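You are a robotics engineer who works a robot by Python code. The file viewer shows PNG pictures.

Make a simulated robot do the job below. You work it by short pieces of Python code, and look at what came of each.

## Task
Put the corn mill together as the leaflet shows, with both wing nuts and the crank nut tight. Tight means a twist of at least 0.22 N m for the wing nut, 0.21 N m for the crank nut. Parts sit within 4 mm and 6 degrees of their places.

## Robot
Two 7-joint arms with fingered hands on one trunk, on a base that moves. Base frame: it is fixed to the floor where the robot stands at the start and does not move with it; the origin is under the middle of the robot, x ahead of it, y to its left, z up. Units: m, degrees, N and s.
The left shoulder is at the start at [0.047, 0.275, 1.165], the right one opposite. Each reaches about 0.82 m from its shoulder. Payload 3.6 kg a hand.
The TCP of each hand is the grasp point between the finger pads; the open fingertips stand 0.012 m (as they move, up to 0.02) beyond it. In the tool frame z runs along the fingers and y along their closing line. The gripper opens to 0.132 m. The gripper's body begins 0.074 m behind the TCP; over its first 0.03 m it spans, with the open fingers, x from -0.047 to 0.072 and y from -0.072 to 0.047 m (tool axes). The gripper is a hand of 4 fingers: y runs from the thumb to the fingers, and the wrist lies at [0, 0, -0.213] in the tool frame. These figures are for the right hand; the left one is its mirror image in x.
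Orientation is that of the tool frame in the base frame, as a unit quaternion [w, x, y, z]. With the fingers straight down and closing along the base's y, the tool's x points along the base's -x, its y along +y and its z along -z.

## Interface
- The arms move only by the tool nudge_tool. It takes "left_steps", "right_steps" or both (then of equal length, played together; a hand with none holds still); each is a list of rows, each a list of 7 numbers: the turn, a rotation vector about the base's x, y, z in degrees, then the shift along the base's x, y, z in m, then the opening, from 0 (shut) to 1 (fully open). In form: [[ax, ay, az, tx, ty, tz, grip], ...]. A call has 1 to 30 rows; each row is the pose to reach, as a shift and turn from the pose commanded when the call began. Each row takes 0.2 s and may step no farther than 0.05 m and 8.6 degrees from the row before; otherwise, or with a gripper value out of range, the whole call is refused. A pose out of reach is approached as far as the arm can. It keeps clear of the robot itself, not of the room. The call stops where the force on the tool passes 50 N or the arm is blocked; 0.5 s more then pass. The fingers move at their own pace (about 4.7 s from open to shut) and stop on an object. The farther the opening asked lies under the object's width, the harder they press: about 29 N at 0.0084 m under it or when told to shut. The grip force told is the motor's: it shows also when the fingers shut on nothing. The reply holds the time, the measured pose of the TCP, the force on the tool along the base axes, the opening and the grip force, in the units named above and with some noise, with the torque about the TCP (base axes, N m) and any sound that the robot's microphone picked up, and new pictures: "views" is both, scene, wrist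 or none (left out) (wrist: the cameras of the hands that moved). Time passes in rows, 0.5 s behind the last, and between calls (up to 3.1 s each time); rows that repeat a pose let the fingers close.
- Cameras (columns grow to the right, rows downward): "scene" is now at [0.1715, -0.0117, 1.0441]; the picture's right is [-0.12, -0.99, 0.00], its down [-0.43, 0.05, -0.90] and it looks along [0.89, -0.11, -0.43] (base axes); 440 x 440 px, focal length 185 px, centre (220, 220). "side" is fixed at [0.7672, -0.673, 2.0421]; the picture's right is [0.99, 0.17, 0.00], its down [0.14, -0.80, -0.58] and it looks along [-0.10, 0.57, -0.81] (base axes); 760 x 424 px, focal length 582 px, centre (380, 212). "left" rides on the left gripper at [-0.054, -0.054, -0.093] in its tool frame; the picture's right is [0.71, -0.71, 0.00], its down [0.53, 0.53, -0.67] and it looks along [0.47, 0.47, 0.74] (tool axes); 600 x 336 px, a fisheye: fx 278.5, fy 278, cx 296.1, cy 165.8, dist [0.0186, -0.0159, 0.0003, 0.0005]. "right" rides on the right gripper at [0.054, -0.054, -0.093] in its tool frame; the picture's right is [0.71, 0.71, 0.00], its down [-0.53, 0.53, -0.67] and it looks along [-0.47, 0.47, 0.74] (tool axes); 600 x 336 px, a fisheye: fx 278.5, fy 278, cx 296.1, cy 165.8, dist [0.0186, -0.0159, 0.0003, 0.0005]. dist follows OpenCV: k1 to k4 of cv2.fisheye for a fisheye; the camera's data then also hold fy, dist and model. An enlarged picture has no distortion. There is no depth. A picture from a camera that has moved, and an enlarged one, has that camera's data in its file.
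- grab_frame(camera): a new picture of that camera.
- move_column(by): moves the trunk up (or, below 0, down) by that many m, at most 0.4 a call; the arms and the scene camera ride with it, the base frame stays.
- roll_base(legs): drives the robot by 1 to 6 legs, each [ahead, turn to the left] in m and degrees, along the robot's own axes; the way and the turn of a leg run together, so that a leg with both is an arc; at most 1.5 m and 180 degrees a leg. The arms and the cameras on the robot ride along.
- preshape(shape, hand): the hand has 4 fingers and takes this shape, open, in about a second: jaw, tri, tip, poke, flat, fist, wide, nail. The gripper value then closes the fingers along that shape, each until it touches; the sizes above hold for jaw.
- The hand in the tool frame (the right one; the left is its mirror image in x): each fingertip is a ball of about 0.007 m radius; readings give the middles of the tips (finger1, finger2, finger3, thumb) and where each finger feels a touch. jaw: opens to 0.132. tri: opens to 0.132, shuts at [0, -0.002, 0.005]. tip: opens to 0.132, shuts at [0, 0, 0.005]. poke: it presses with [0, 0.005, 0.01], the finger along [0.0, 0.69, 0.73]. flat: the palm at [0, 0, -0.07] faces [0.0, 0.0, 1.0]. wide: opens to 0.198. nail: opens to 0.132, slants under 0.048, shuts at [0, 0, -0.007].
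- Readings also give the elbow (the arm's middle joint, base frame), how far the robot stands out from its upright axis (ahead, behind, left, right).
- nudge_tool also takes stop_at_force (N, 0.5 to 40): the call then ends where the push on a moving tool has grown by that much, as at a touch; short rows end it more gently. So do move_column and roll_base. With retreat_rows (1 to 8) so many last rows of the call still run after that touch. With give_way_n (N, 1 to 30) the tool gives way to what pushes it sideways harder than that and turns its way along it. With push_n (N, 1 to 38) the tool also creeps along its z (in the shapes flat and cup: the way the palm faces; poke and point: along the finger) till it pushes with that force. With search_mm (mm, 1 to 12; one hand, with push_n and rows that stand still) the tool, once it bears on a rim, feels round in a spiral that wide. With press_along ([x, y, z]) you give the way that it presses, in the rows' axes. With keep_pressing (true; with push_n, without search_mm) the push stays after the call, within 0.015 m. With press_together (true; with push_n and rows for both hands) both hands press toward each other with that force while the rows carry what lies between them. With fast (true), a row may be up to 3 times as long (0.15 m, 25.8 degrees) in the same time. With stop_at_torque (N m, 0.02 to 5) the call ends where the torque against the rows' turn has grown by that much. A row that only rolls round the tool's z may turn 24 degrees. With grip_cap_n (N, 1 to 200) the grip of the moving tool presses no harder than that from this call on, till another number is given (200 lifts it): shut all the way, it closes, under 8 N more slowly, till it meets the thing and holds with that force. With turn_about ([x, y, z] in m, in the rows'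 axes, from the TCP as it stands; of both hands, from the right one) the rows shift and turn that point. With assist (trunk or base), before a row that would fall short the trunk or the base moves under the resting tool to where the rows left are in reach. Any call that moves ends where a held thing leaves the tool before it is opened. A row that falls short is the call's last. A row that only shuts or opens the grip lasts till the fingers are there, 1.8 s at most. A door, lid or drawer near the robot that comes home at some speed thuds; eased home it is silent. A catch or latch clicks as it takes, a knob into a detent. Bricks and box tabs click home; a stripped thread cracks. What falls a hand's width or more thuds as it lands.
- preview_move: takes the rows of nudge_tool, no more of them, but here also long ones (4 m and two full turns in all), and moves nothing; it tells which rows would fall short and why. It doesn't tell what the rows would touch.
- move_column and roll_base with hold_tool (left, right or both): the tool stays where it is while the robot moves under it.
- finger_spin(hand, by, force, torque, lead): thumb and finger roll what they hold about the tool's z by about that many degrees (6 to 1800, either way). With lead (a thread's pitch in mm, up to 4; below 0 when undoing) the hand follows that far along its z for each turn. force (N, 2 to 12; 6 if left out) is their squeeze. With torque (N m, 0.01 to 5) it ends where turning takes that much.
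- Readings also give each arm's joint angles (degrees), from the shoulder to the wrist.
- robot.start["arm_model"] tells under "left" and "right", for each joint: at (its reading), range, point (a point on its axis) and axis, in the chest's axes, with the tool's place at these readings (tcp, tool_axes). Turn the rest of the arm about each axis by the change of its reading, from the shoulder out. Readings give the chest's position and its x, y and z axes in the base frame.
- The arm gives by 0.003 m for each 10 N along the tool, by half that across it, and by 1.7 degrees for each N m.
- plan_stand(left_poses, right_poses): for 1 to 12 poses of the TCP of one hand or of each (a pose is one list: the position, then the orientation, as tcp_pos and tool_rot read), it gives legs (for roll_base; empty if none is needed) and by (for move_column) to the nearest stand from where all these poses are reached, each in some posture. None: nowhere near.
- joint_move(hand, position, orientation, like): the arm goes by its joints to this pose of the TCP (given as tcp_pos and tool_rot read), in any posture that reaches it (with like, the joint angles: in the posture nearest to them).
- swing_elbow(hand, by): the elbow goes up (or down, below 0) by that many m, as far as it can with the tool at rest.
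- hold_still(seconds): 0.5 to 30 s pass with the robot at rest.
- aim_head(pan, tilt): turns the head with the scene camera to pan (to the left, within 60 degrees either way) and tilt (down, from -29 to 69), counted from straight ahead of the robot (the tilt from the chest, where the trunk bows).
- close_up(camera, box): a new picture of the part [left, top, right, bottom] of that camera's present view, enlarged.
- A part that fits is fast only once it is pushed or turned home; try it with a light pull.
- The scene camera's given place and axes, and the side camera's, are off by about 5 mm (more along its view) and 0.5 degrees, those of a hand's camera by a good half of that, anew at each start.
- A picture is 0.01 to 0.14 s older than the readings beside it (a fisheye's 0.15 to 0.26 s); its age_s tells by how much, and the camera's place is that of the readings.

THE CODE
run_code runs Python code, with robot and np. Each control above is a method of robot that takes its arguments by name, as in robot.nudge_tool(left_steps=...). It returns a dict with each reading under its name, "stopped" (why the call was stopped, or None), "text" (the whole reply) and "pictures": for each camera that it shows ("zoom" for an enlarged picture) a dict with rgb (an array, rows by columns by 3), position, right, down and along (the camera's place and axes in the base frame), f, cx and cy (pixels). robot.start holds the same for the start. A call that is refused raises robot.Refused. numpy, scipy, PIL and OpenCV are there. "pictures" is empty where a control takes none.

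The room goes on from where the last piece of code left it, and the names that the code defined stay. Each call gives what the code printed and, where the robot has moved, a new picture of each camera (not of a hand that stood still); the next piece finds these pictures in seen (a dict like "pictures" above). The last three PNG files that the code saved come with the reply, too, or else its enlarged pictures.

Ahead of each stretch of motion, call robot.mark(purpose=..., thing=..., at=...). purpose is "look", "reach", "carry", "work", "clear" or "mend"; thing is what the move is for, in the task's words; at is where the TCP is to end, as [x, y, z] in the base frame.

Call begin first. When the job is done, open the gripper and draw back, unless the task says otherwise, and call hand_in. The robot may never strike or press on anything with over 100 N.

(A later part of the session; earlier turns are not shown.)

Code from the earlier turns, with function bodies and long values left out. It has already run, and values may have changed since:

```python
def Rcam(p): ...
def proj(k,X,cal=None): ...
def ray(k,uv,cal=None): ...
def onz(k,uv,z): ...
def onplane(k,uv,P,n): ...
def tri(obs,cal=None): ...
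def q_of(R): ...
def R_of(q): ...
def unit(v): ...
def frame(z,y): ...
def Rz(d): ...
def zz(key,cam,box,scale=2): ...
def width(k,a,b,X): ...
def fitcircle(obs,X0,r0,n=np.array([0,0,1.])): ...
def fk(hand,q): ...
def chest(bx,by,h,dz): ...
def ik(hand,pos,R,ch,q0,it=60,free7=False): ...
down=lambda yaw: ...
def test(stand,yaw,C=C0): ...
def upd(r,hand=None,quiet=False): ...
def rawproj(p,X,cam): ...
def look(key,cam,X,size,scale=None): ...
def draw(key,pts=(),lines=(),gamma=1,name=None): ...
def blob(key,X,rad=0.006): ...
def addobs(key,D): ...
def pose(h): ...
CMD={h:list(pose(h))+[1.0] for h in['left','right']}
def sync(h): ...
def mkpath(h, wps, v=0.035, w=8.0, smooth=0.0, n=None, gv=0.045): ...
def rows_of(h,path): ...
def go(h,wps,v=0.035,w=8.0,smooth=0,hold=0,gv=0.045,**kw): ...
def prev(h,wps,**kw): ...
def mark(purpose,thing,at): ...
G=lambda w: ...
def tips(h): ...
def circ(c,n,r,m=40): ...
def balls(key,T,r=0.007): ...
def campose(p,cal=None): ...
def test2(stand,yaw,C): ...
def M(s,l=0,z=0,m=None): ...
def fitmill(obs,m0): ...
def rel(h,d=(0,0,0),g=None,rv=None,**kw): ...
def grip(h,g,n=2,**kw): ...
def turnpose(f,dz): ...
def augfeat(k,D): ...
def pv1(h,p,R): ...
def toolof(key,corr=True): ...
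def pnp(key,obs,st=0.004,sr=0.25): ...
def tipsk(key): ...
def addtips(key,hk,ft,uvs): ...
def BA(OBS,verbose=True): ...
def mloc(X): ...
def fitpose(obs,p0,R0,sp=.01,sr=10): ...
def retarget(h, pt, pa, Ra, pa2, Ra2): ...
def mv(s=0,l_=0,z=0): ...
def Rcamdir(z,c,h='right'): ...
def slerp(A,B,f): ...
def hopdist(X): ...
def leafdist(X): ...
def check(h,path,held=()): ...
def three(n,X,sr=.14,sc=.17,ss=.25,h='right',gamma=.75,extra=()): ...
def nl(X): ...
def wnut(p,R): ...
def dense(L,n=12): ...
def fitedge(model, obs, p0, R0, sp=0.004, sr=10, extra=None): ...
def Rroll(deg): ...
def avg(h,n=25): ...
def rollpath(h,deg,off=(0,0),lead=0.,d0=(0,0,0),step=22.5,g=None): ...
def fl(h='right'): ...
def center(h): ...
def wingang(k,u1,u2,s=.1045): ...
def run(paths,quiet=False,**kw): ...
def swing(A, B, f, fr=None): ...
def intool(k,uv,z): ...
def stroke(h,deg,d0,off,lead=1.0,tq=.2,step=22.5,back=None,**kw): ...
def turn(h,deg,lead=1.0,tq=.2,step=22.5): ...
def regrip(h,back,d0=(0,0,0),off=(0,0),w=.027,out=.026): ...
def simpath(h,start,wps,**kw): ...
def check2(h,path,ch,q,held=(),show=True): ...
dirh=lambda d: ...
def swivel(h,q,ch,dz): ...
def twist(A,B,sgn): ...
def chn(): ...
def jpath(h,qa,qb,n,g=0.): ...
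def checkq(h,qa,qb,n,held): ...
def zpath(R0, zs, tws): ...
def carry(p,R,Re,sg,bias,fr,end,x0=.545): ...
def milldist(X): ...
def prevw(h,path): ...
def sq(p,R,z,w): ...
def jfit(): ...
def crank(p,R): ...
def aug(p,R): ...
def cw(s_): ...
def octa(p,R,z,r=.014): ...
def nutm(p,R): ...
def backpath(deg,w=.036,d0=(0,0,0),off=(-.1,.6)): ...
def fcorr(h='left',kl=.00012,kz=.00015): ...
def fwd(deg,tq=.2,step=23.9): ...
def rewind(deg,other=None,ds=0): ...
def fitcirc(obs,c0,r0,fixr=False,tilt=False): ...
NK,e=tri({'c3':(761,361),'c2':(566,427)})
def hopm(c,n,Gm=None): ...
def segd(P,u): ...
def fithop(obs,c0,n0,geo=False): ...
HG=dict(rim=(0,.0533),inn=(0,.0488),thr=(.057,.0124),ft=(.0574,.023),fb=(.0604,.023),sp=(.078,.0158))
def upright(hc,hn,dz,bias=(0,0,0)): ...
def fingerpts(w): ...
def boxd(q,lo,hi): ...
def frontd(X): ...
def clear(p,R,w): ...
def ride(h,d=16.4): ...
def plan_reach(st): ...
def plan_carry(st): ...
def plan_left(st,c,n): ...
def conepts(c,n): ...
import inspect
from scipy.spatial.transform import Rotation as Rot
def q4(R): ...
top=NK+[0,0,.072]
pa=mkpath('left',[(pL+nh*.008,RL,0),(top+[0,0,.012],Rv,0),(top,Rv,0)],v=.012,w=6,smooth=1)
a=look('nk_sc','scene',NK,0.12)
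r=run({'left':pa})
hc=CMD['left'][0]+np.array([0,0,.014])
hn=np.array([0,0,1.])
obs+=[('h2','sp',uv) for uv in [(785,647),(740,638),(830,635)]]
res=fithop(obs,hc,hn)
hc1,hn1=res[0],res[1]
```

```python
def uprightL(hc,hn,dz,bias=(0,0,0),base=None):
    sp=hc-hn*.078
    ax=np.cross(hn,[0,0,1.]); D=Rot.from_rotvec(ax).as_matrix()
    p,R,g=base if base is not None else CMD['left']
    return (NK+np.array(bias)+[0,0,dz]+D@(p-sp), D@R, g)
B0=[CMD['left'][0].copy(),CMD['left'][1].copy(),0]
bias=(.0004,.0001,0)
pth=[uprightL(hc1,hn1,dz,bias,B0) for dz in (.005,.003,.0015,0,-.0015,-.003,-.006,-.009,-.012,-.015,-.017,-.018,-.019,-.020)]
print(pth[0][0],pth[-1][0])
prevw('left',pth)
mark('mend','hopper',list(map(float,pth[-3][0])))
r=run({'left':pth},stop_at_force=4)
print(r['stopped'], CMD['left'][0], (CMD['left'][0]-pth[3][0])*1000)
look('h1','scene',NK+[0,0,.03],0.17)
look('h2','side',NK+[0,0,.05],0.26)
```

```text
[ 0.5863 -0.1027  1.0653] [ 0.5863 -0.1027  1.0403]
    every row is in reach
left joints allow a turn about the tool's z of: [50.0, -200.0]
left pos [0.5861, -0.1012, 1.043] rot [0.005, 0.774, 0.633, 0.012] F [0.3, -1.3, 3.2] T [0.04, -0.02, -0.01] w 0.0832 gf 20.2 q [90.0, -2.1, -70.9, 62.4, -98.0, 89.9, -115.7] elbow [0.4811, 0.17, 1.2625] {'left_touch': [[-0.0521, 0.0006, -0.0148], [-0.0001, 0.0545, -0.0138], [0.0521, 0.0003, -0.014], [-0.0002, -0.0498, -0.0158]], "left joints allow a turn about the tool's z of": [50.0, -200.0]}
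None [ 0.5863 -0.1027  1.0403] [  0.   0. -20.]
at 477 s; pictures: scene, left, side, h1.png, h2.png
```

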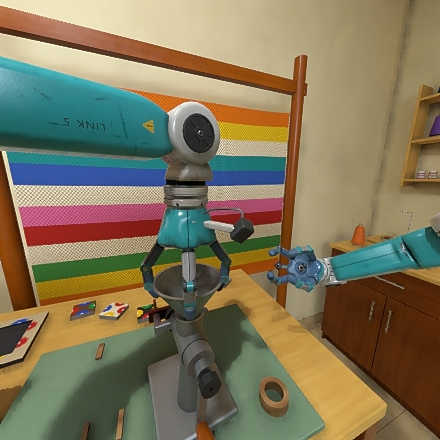

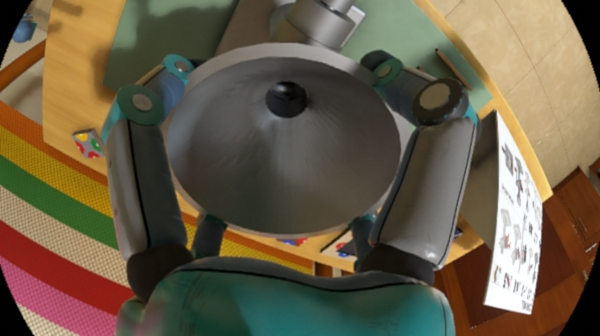

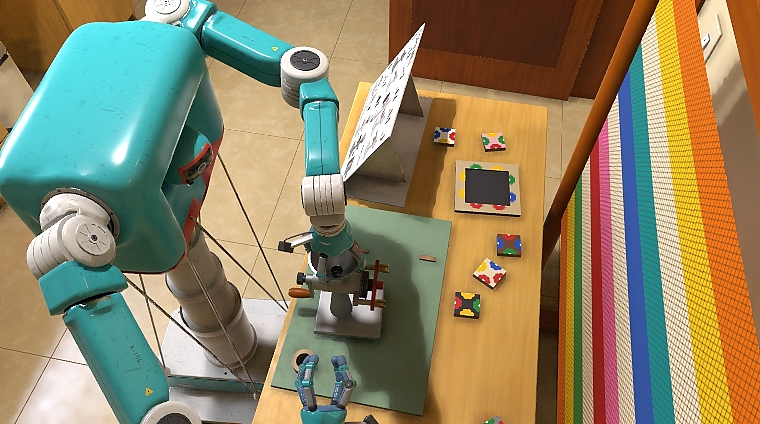

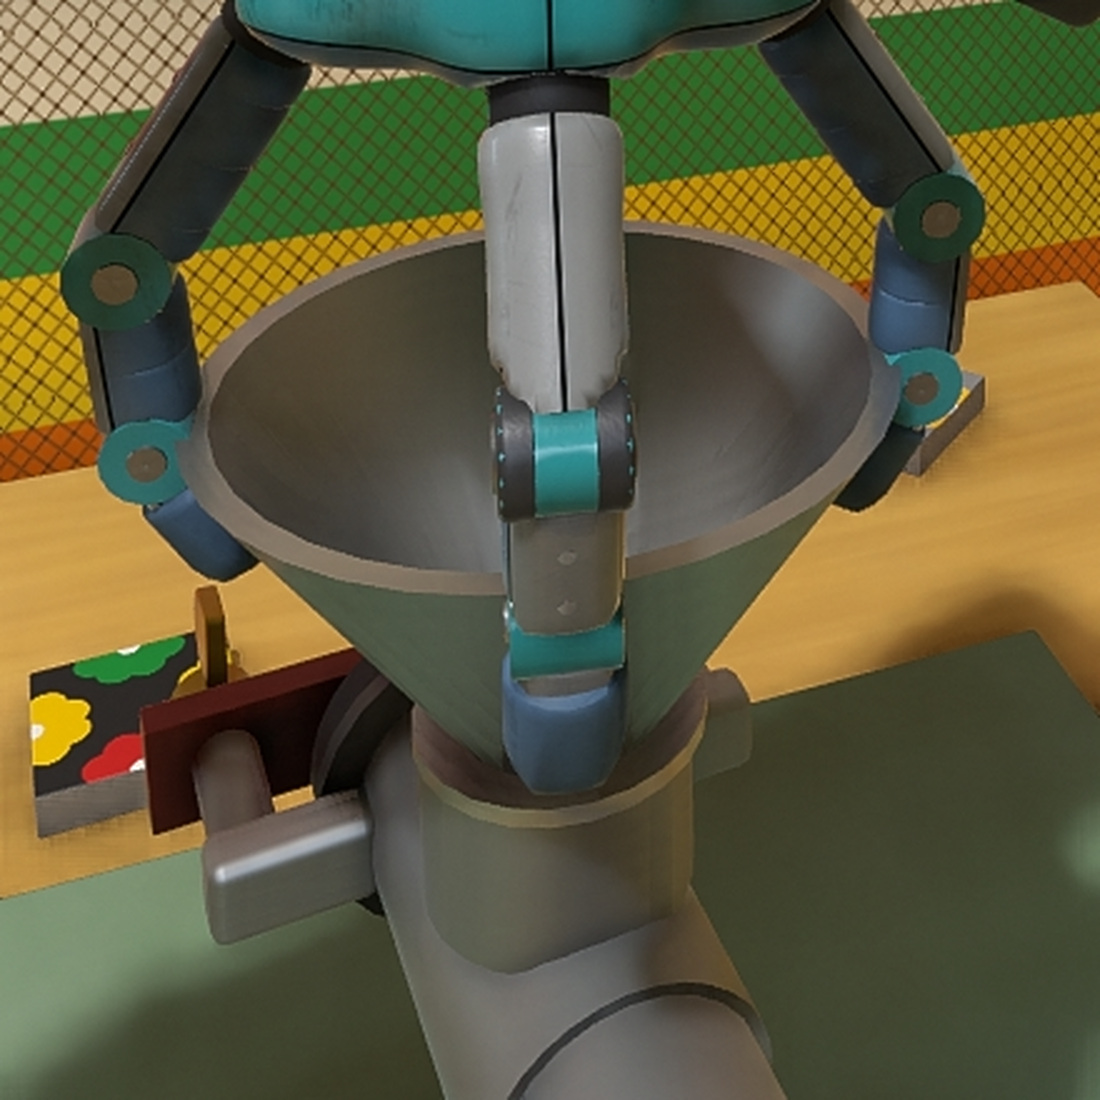

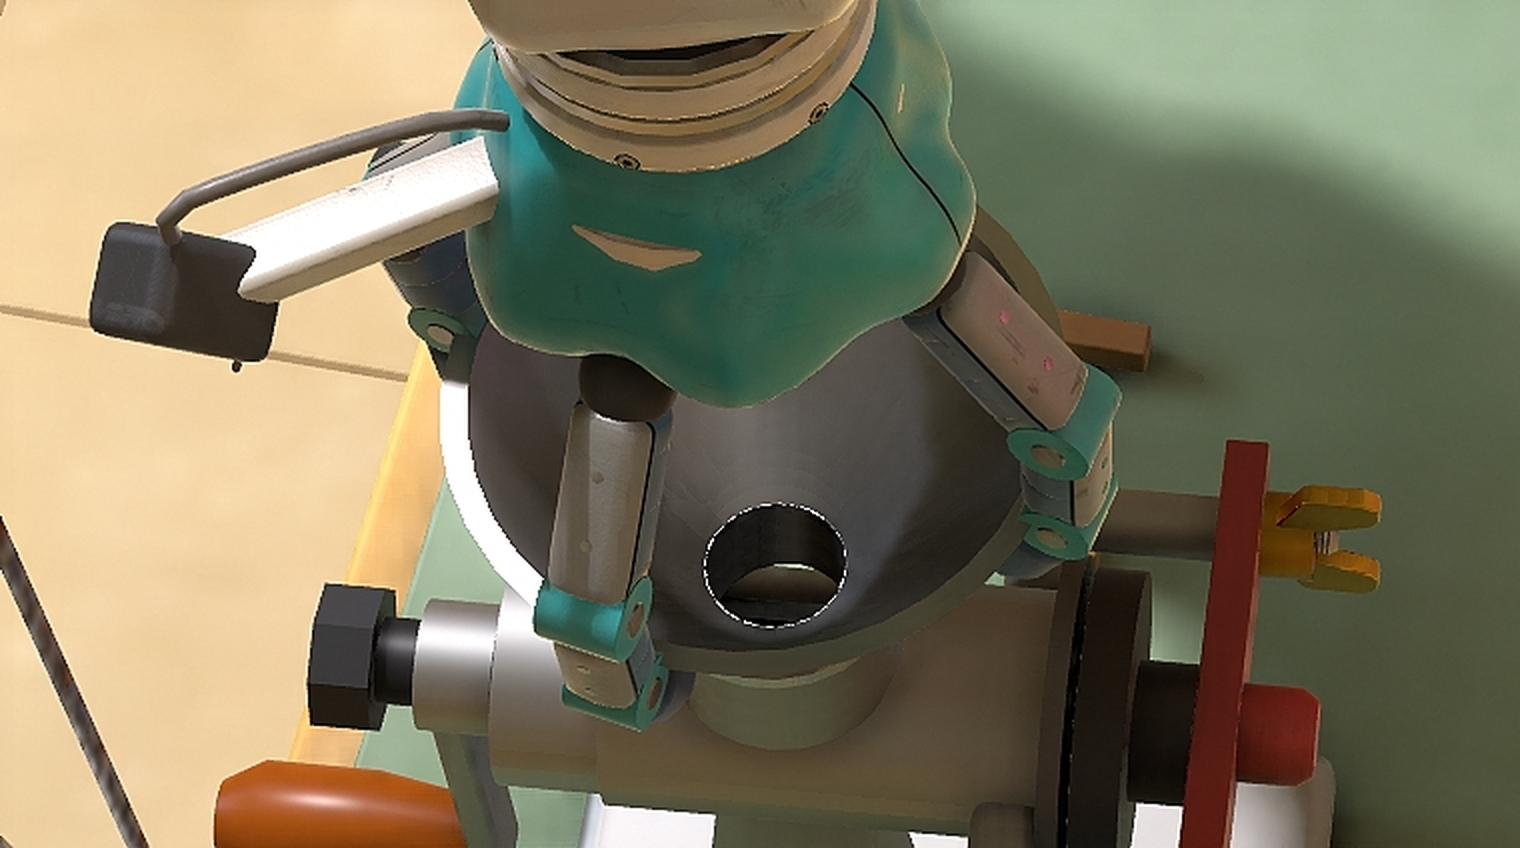

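```python
obs=[('h1','rim',uv) for uv in [(300,572),(400,591),(230,535),(700,557),(800,506),(700,228),(800,265),(400,244),(300,283)]]
obs+=[('h1','inn',uv) for uv in [(208,435),(300,541),(400,568),(700,536),(800,481),(870,365),(700,242),(400,257)]]
obs+=[('h1','ft',uv) for uv in [(413,730),(540,811),(620,793),(707,695)]]
obs+=[('h1','fb',uv) for uv in [(540,828),(620,811),(460,812)]]
obs+=[('h2','rim',uv) for uv in [(440,420),(462,510),(520,590),(760,677),(860,658),(950,611),(1030,270)]]
obs+=[('h2','inn',uv) for uv in [(469,420),(500,525),(760,650),(860,631),(950,580)]]
obs+=[('h2','thr',uv) for uv in [(704,567),(847,563),(777,503),(775,627)]]
hc2,hn2,_=fithop(obs,NK+[0,0,.06],np.array([0,0,1.]))
print('flange bottom - NK (mm)',(hc2-hn2*.0604-NK)*1000,'tilt',np.degrees(hn2[:2]))
import os,glob
fs=sorted(glob.glob('*.png'),key=os.path.getmtime)
print(os.getcwd(),fs[:40])
```

```text
res [0.6 0.  0.4 0.4 1.  0.2 1.3 0.4 0.5 0.1 0.4 0.2 0.  0.4 0.3 0.4 0.3 0.1
 0.2 0.5 0.2 0.3 0.4 0.1 0.5 0.2 0.1 0.6 0.5 0.1 1.1 0.2 0.3 0.1 0.2 0.1
 0.5 0.2 0.1 0.2] handcam off [0. 0. 0.]
flange bottom - NK (mm) [ 0.2783 -0.8636 -0.0743] tilt [-0.038   0.1513]
/workdir/runs/start0 ['l2.png', 'l3.png', 's_body.png', 's_parts.png', 's_parts2.png', 'c_body.png', 'c_parts.png', 'c_parts2.png', 'r_body.png', 'r_parts.png', 'r_all.png', 's_base.png', 's_low.png', 's_lh.png', 'c_lh.png', 'r_hop.png', 'r1.png', 'l1.png', 'r2.png', 'r3.png', 'c5.png', 'c6.png', 'c7.png', 'r7.png', 's7.png', 's8.png', 'c8.png', 'r8.png', 'r9.png', 'c9.png', 'r9b.png', 'r10.png', 'c10.png', 'r11.png', 'c11.png', 's12.png', 'r12.png', 'c12.png', 'r13.png', 'c13.png']
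at 477 s; pictures: none, as the robot has not moved
```

View /workdir/runs/start0/l3.png

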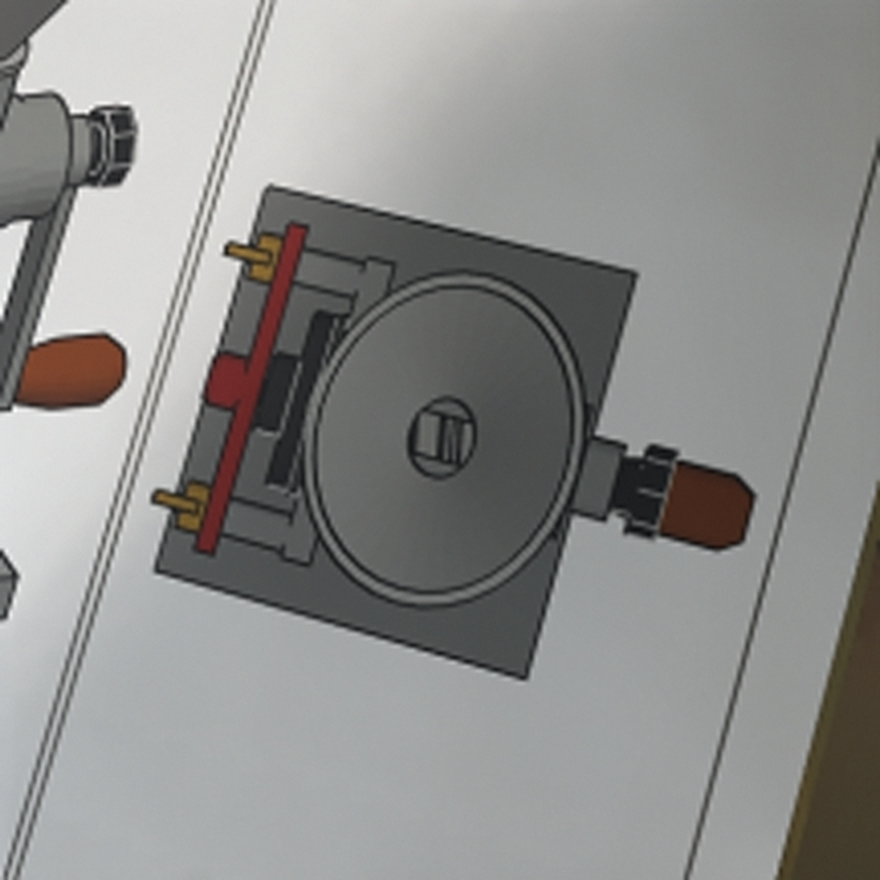

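View /workdir/runs/start0/l2.png

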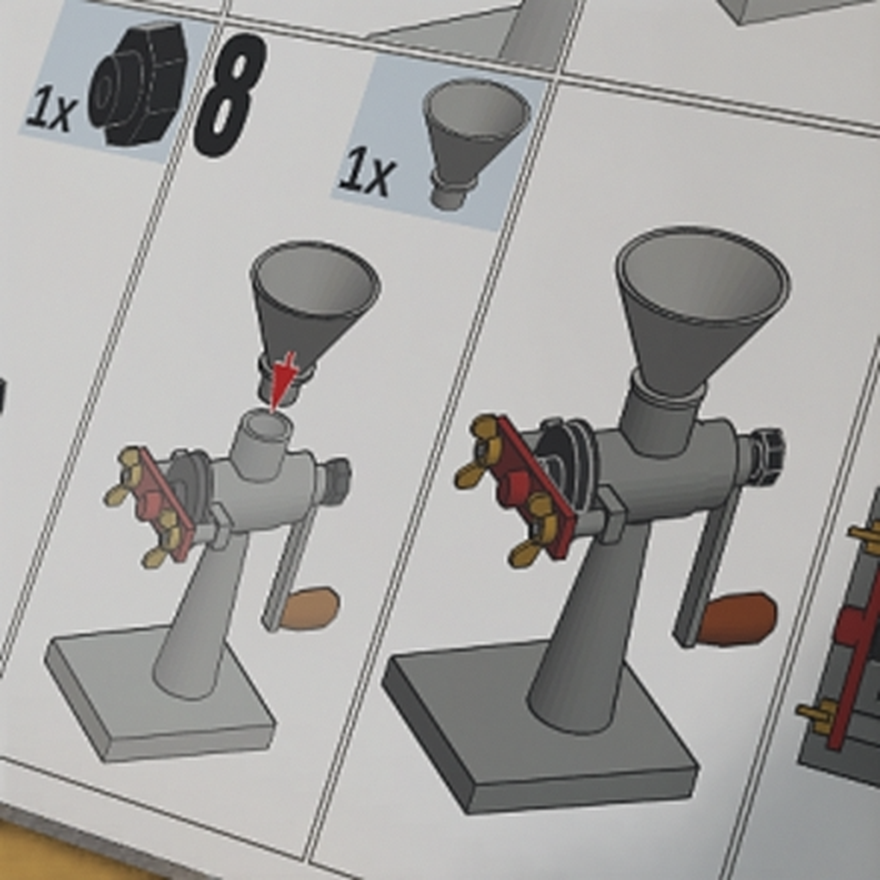

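```python
mark('clear','hopper',list(map(float,CMD['left'][0])))
r=grip('left',1.0,2)
print(r['stopped'],r['left_width'],r['left_fingertips'],r.get('left_touch'),r['left_ft_force'])
look('h1','scene',NK+[0,0,.04],0.24)
look('h2','side',NK+[0,0,.05],0.32)
```

```text
left joints allow a turn about the tool's z of: [50.0, -200.0]
left pos [0.5864, -0.1004, 1.0417] rot [0.004, 0.774, 0.633, 0.011] F [-0.2, 0.4, -0.2] T [0.01, -0.01, 0.0] w 0.1315 gf 0.1 q [89.9, -2.0, -70.9, 62.5, -98.0, 89.9, -115.7] elbow [0.4791, 0.1673, 1.2615] {'left_mean force': [0.06, -0.3, 1.05], "left joints allow a turn about the tool's z of": [50.0, -200.0]}
tips [[-0.0715, -0.0002, 0.0041], [0.0004, 0.0731, 0.0053], [0.0734, 0.0, 0.0051], [0.0001, -0.0723, 0.0052]]
None 0.1315 [[-0.0715, -0.0002, 0.0041], [0.0004, 0.0731, 0.0053], [0.0734, 0.0, 0.0051], [0.0001, -0.0723, 0.0052]] None [-0.2, 0.4, -0.2]
at 479 s; pictures: scene, left, side, h1.png, h2.png
```

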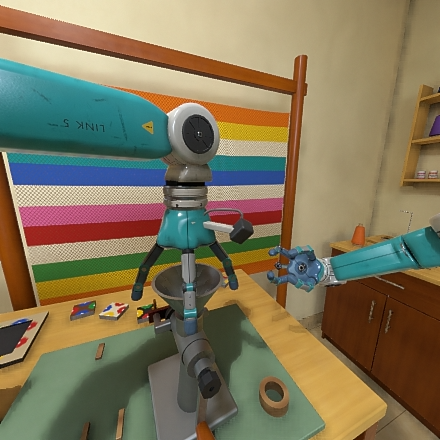

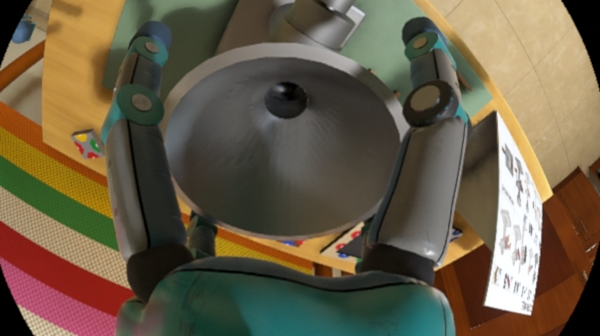

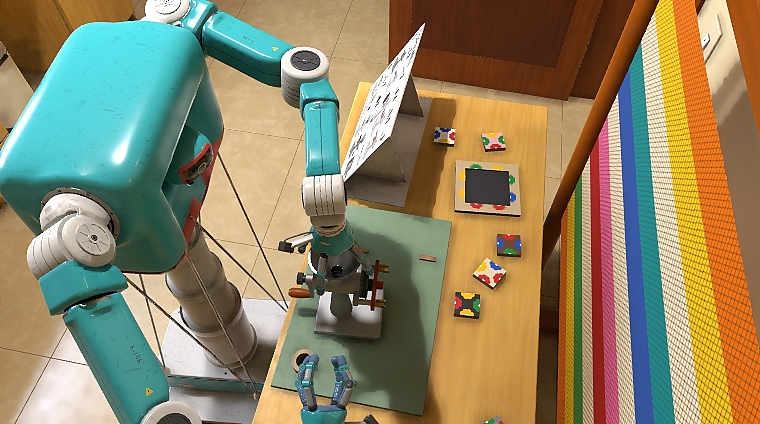

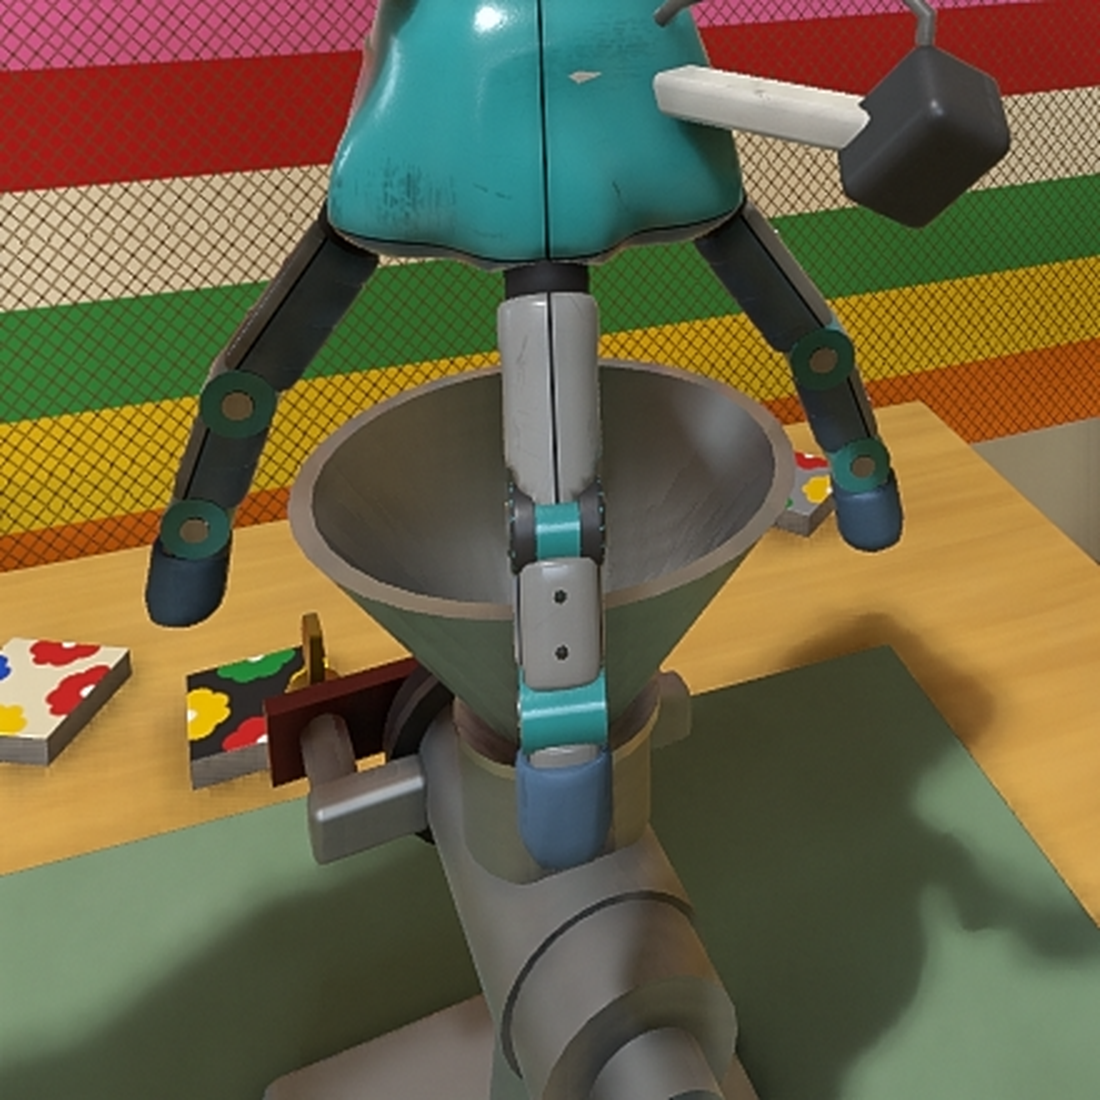

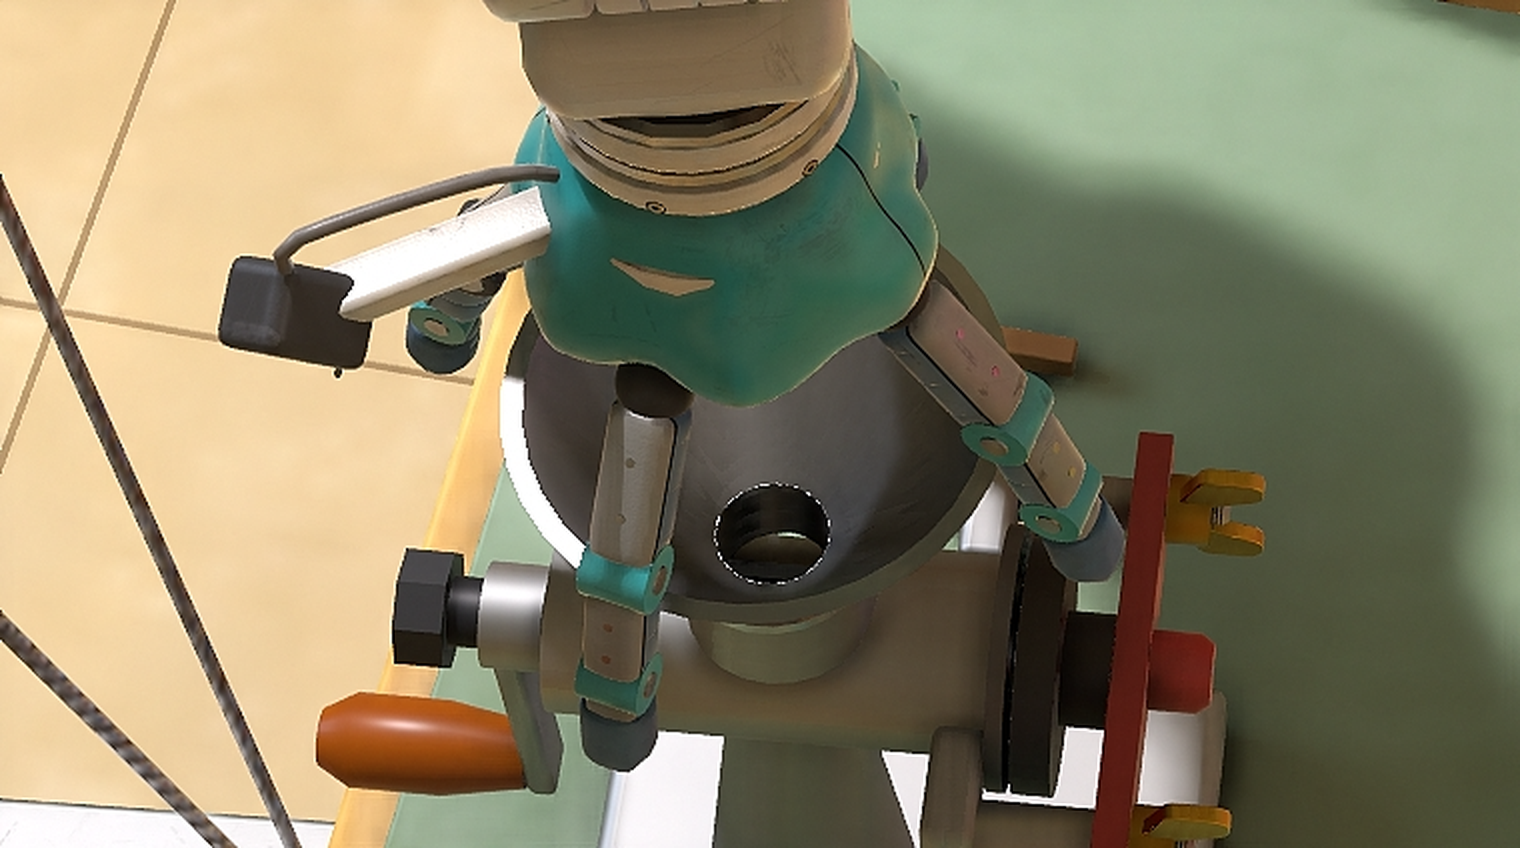

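```python
p,R,g=CMD['left']; print(p,g)
R2=zpath(R,[[0.05,-0.35,-0.93]],[0])[0]
end=np.array([.54,.06,1.14])
up=[(p+[0,0,z],R,1.0) for z in (.008,.02,.035,.05)]
sv=CMD['left']; CMD['left']=[up[-1][0],R,1.0]
side=mkpath('left',[(p+[0,.008,.07],R,1.0),(end,R2,1.0)],v=.025,w=6,smooth=1)
CMD['left']=sv
pc=up+side
for w in pc:
    tips=np.array([w[0]+w[1]@np.array(t) for t in ([.073,0,.005],[-.073,0,.005],[0,.073,.005],[0,-.073,.005])])
    print(w[0],'lowest tip over rim mm',round((tips[:,2].min()-.008-1.0562)*1000,1))
prevw('left',pc)
```

```text
[ 0.5863 -0.1027  1.0403] 1.0
[ 0.5863 -0.1027  1.0483] lowest tip over rim mm -22.4
[ 0.5863 -0.1027  1.0603] lowest tip over rim mm -10.4
[ 0.5863 -0.1027  1.0753] lowest tip over rim mm 4.6
[ 0.5863 -0.1027  1.0903] lowest tip over rim mm 19.6
[ 0.5843 -0.09    1.1066] lowest tip over rim mm 35.8
[ 0.5793 -0.0712  1.1148] lowest tip over rim mm 42.8
[ 0.5728 -0.0494  1.119 ] lowest tip over rim mm 43.4
[ 0.5662 -0.0275  1.1232] lowest tip over rim mm 43.9
[ 0.5597 -0.0056  1.1274] lowest tip over rim mm 44.5
[0.5531 0.0163 1.1316] lowest tip over rim mm 45.2
[0.5466 0.0381 1.1358] lowest tip over rim mm 45.9
[0.54 0.06 1.14] lowest tip over rim mm 46.7
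    every row is in reach
at 479 s; pictures: scene, side
```

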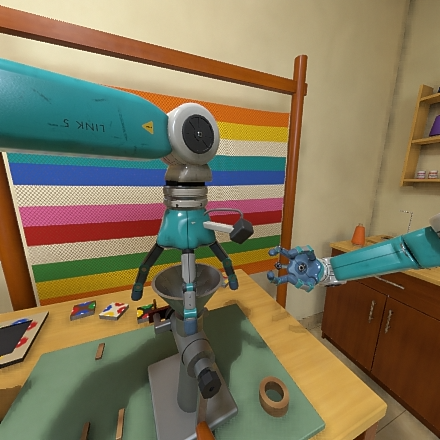

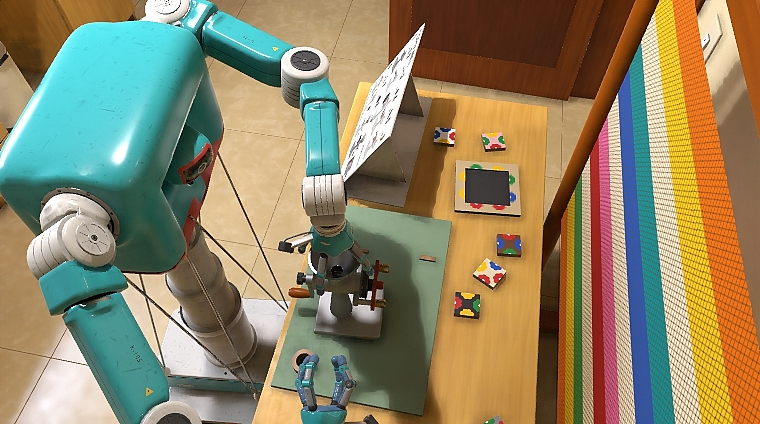

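```python
mark('clear','hopper',list(map(float,end)))
r=run({'left':pc})
print(r['stopped'],r.get('heard'),r.get('left_touch'))
look('f1','scene',NK+[0,0,-.04],0.36)
look('f2','side',NK+[0,0,-.04],0.42)
look('f3','scene',NK+[0,0,.02],0.17)
```

```text
left joints allow a turn about the tool's z of: [60.0, -280.0]
left pos [0.5407, 0.0623, 1.1422] rot [0.155, 0.761, 0.623, -0.092] F [-0.6, -0.5, 0.4] T [0.04, 0.03, -0.02] w 0.1315 gf 0.1 q [73.7, 38.4, -50.6, 114.9, -91.3, 88.4, -108.4] elbow [0.4681, 0.4042, 1.2469] {"left joints allow a turn about the tool's z of": [60.0, -280.0]}
None None None
at 481 s; pictures: scene, left, side, f1.png, f2.png, f3.png
```

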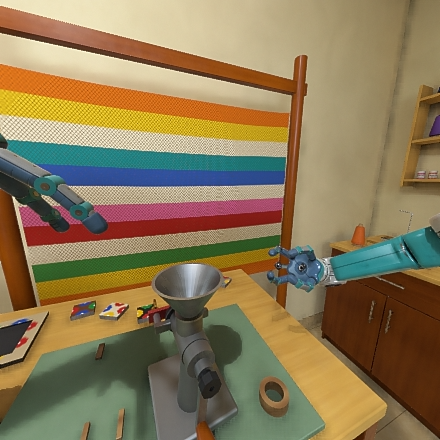

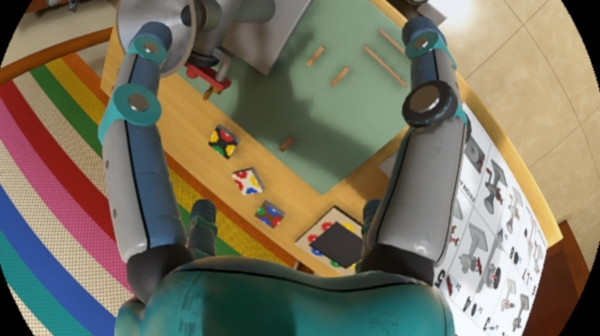

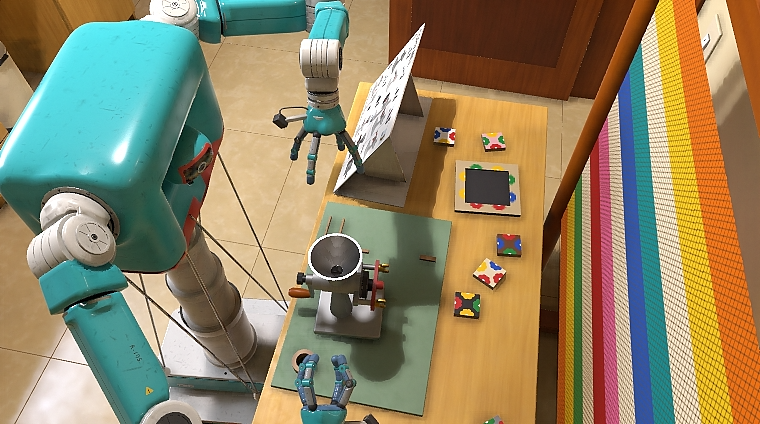

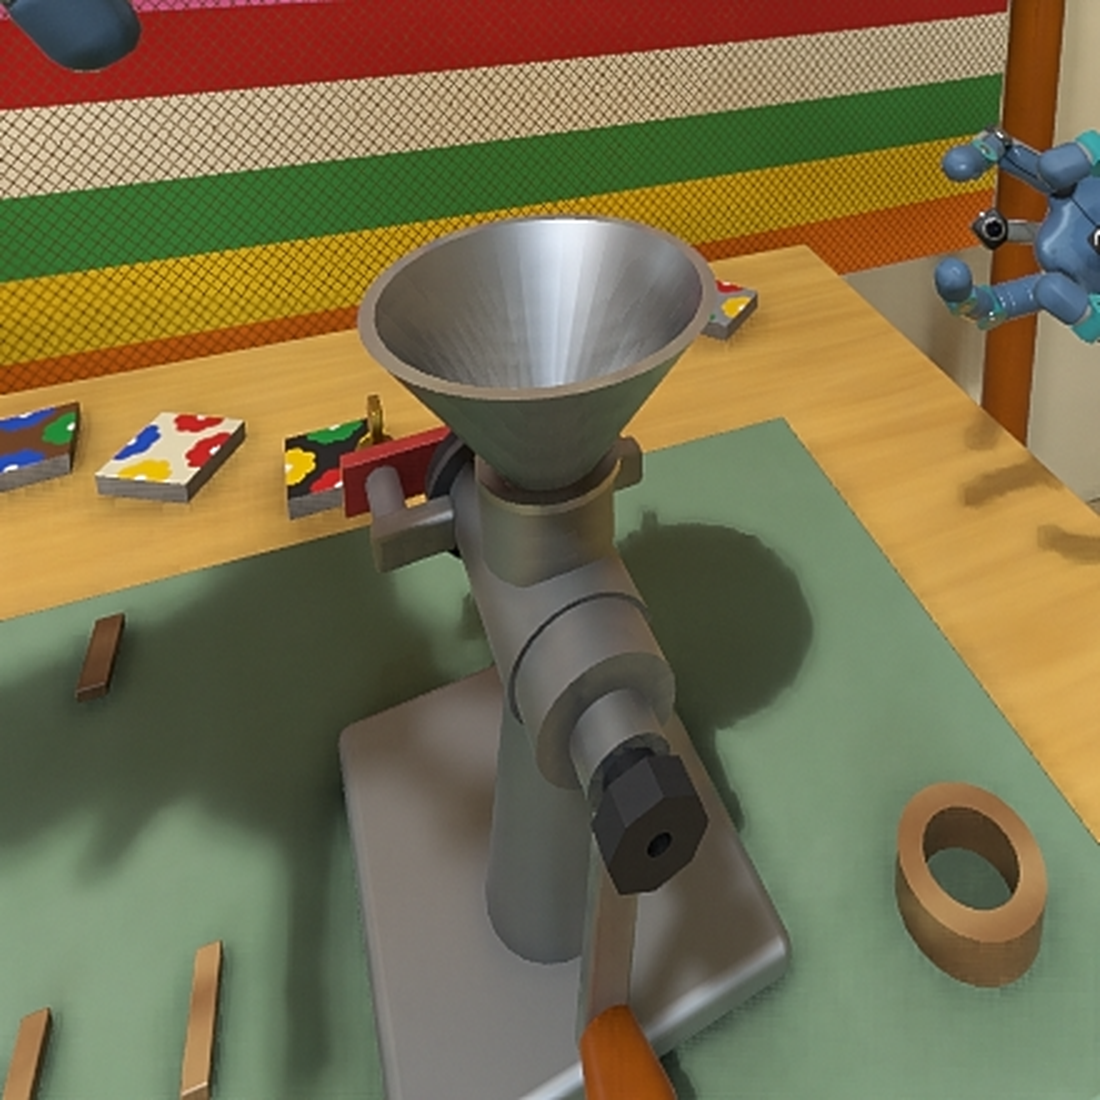

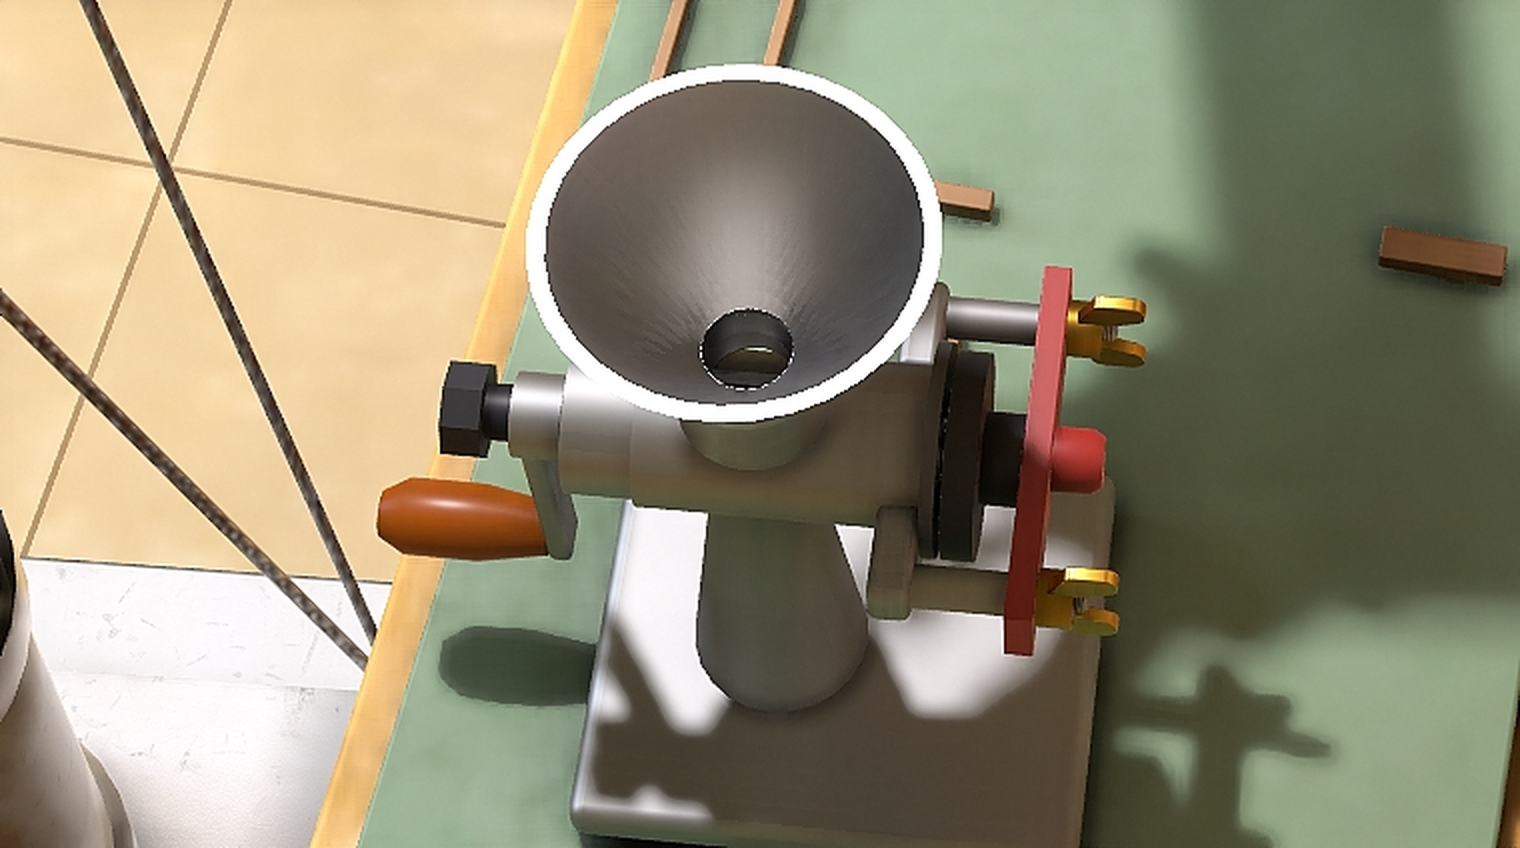

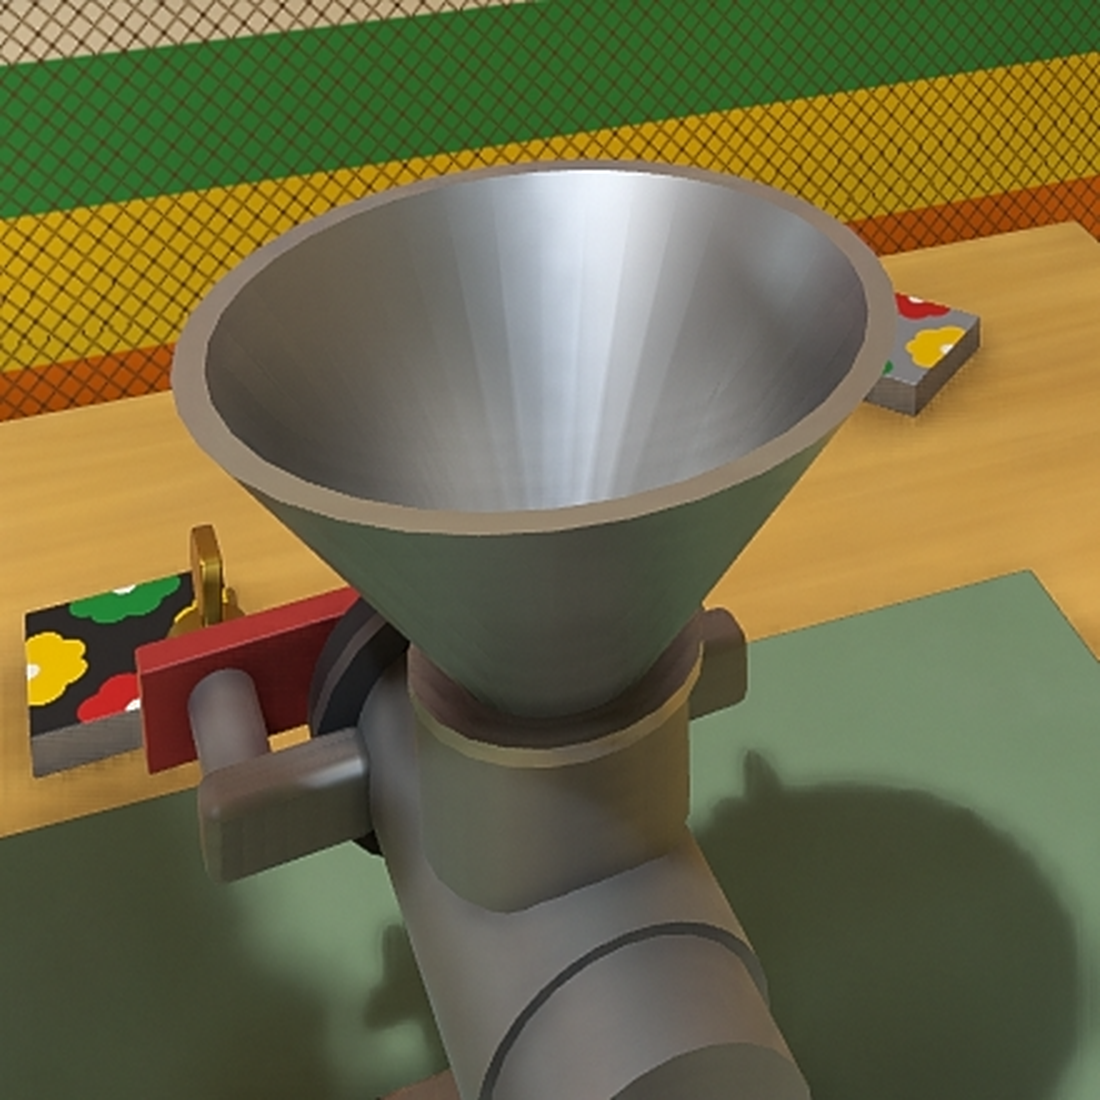

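```python
obs=[('f3','rim',uv) for uv in [(172,378),(300,512),(450,535),(700,497),(800,443),(898,308),(600,160),(800,205),(400,182)]]
obs+=[('f3','inn',uv) for uv in [(205,372),(450,512),(700,474),(868,305),(600,170)]]
obs+=[('f3','ft',uv) for uv in [(409,672),(535,750),(703,635)]]
obs+=[('f3','fb',uv) for uv in [(535,767),(620,749),(460,753)]]
obs+=[('f2','rim',uv) for uv in [(527,240),(943,235),(740,64),(735,422)]]
obs+=[('f2','inn',uv) for uv in [(546,240),(924,235),(740,80),(735,404)]]
obs+=[('f2','thr',uv) for uv in [(700,351),(794,348),(748,308),(746,389)]]
hc3,hn3,_=fithop(obs,NK+[0,0,.06],np.array([0,0,1.]))
print('flange bottom - NK (mm)',(hc3-hn3*.0604-NK)*1000,'tilt',np.degrees(hn3[:2]))
from PIL import Image
a0=robot.start['pictures']['side']['rgb']; a1=robot.grab_frame(camera='side')['pictures']['side']['rgb']
crop=lambda a: np.array(Image.fromarray(np.asarray(a,dtype=np.uint8)[0:424,240:560]).resize((800,1060),Image.LANCZOS))
Image.fromarray(np.hstack([crop(a0),crop(a1)])).save('cmp.png')
look('f4','side',NK+[0.075,0,-.04],0.20)
look('f5','side',NK+[-0.07,0,-.05],0.20)
```

```text
res [0.2 0.5 0.1 0.1 1.  0.  0.4 1.2 0.3 0.1 0.2 0.1 0.  0.2 0.1 0.3 0.2 0.4
 0.4 0.1 0.3 0.2 0.3 0.5 0.1 0.2 0.2 0.1 0.4 0.1 0.1 0. ] handcam off [0. 0. 0.]
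flange bottom - NK (mm) [ 0.1436 -1.0139  0.133 ] tilt [-0.0565  0.1599]
at 481 s; pictures: cmp.png, f4.png, f5.png
```

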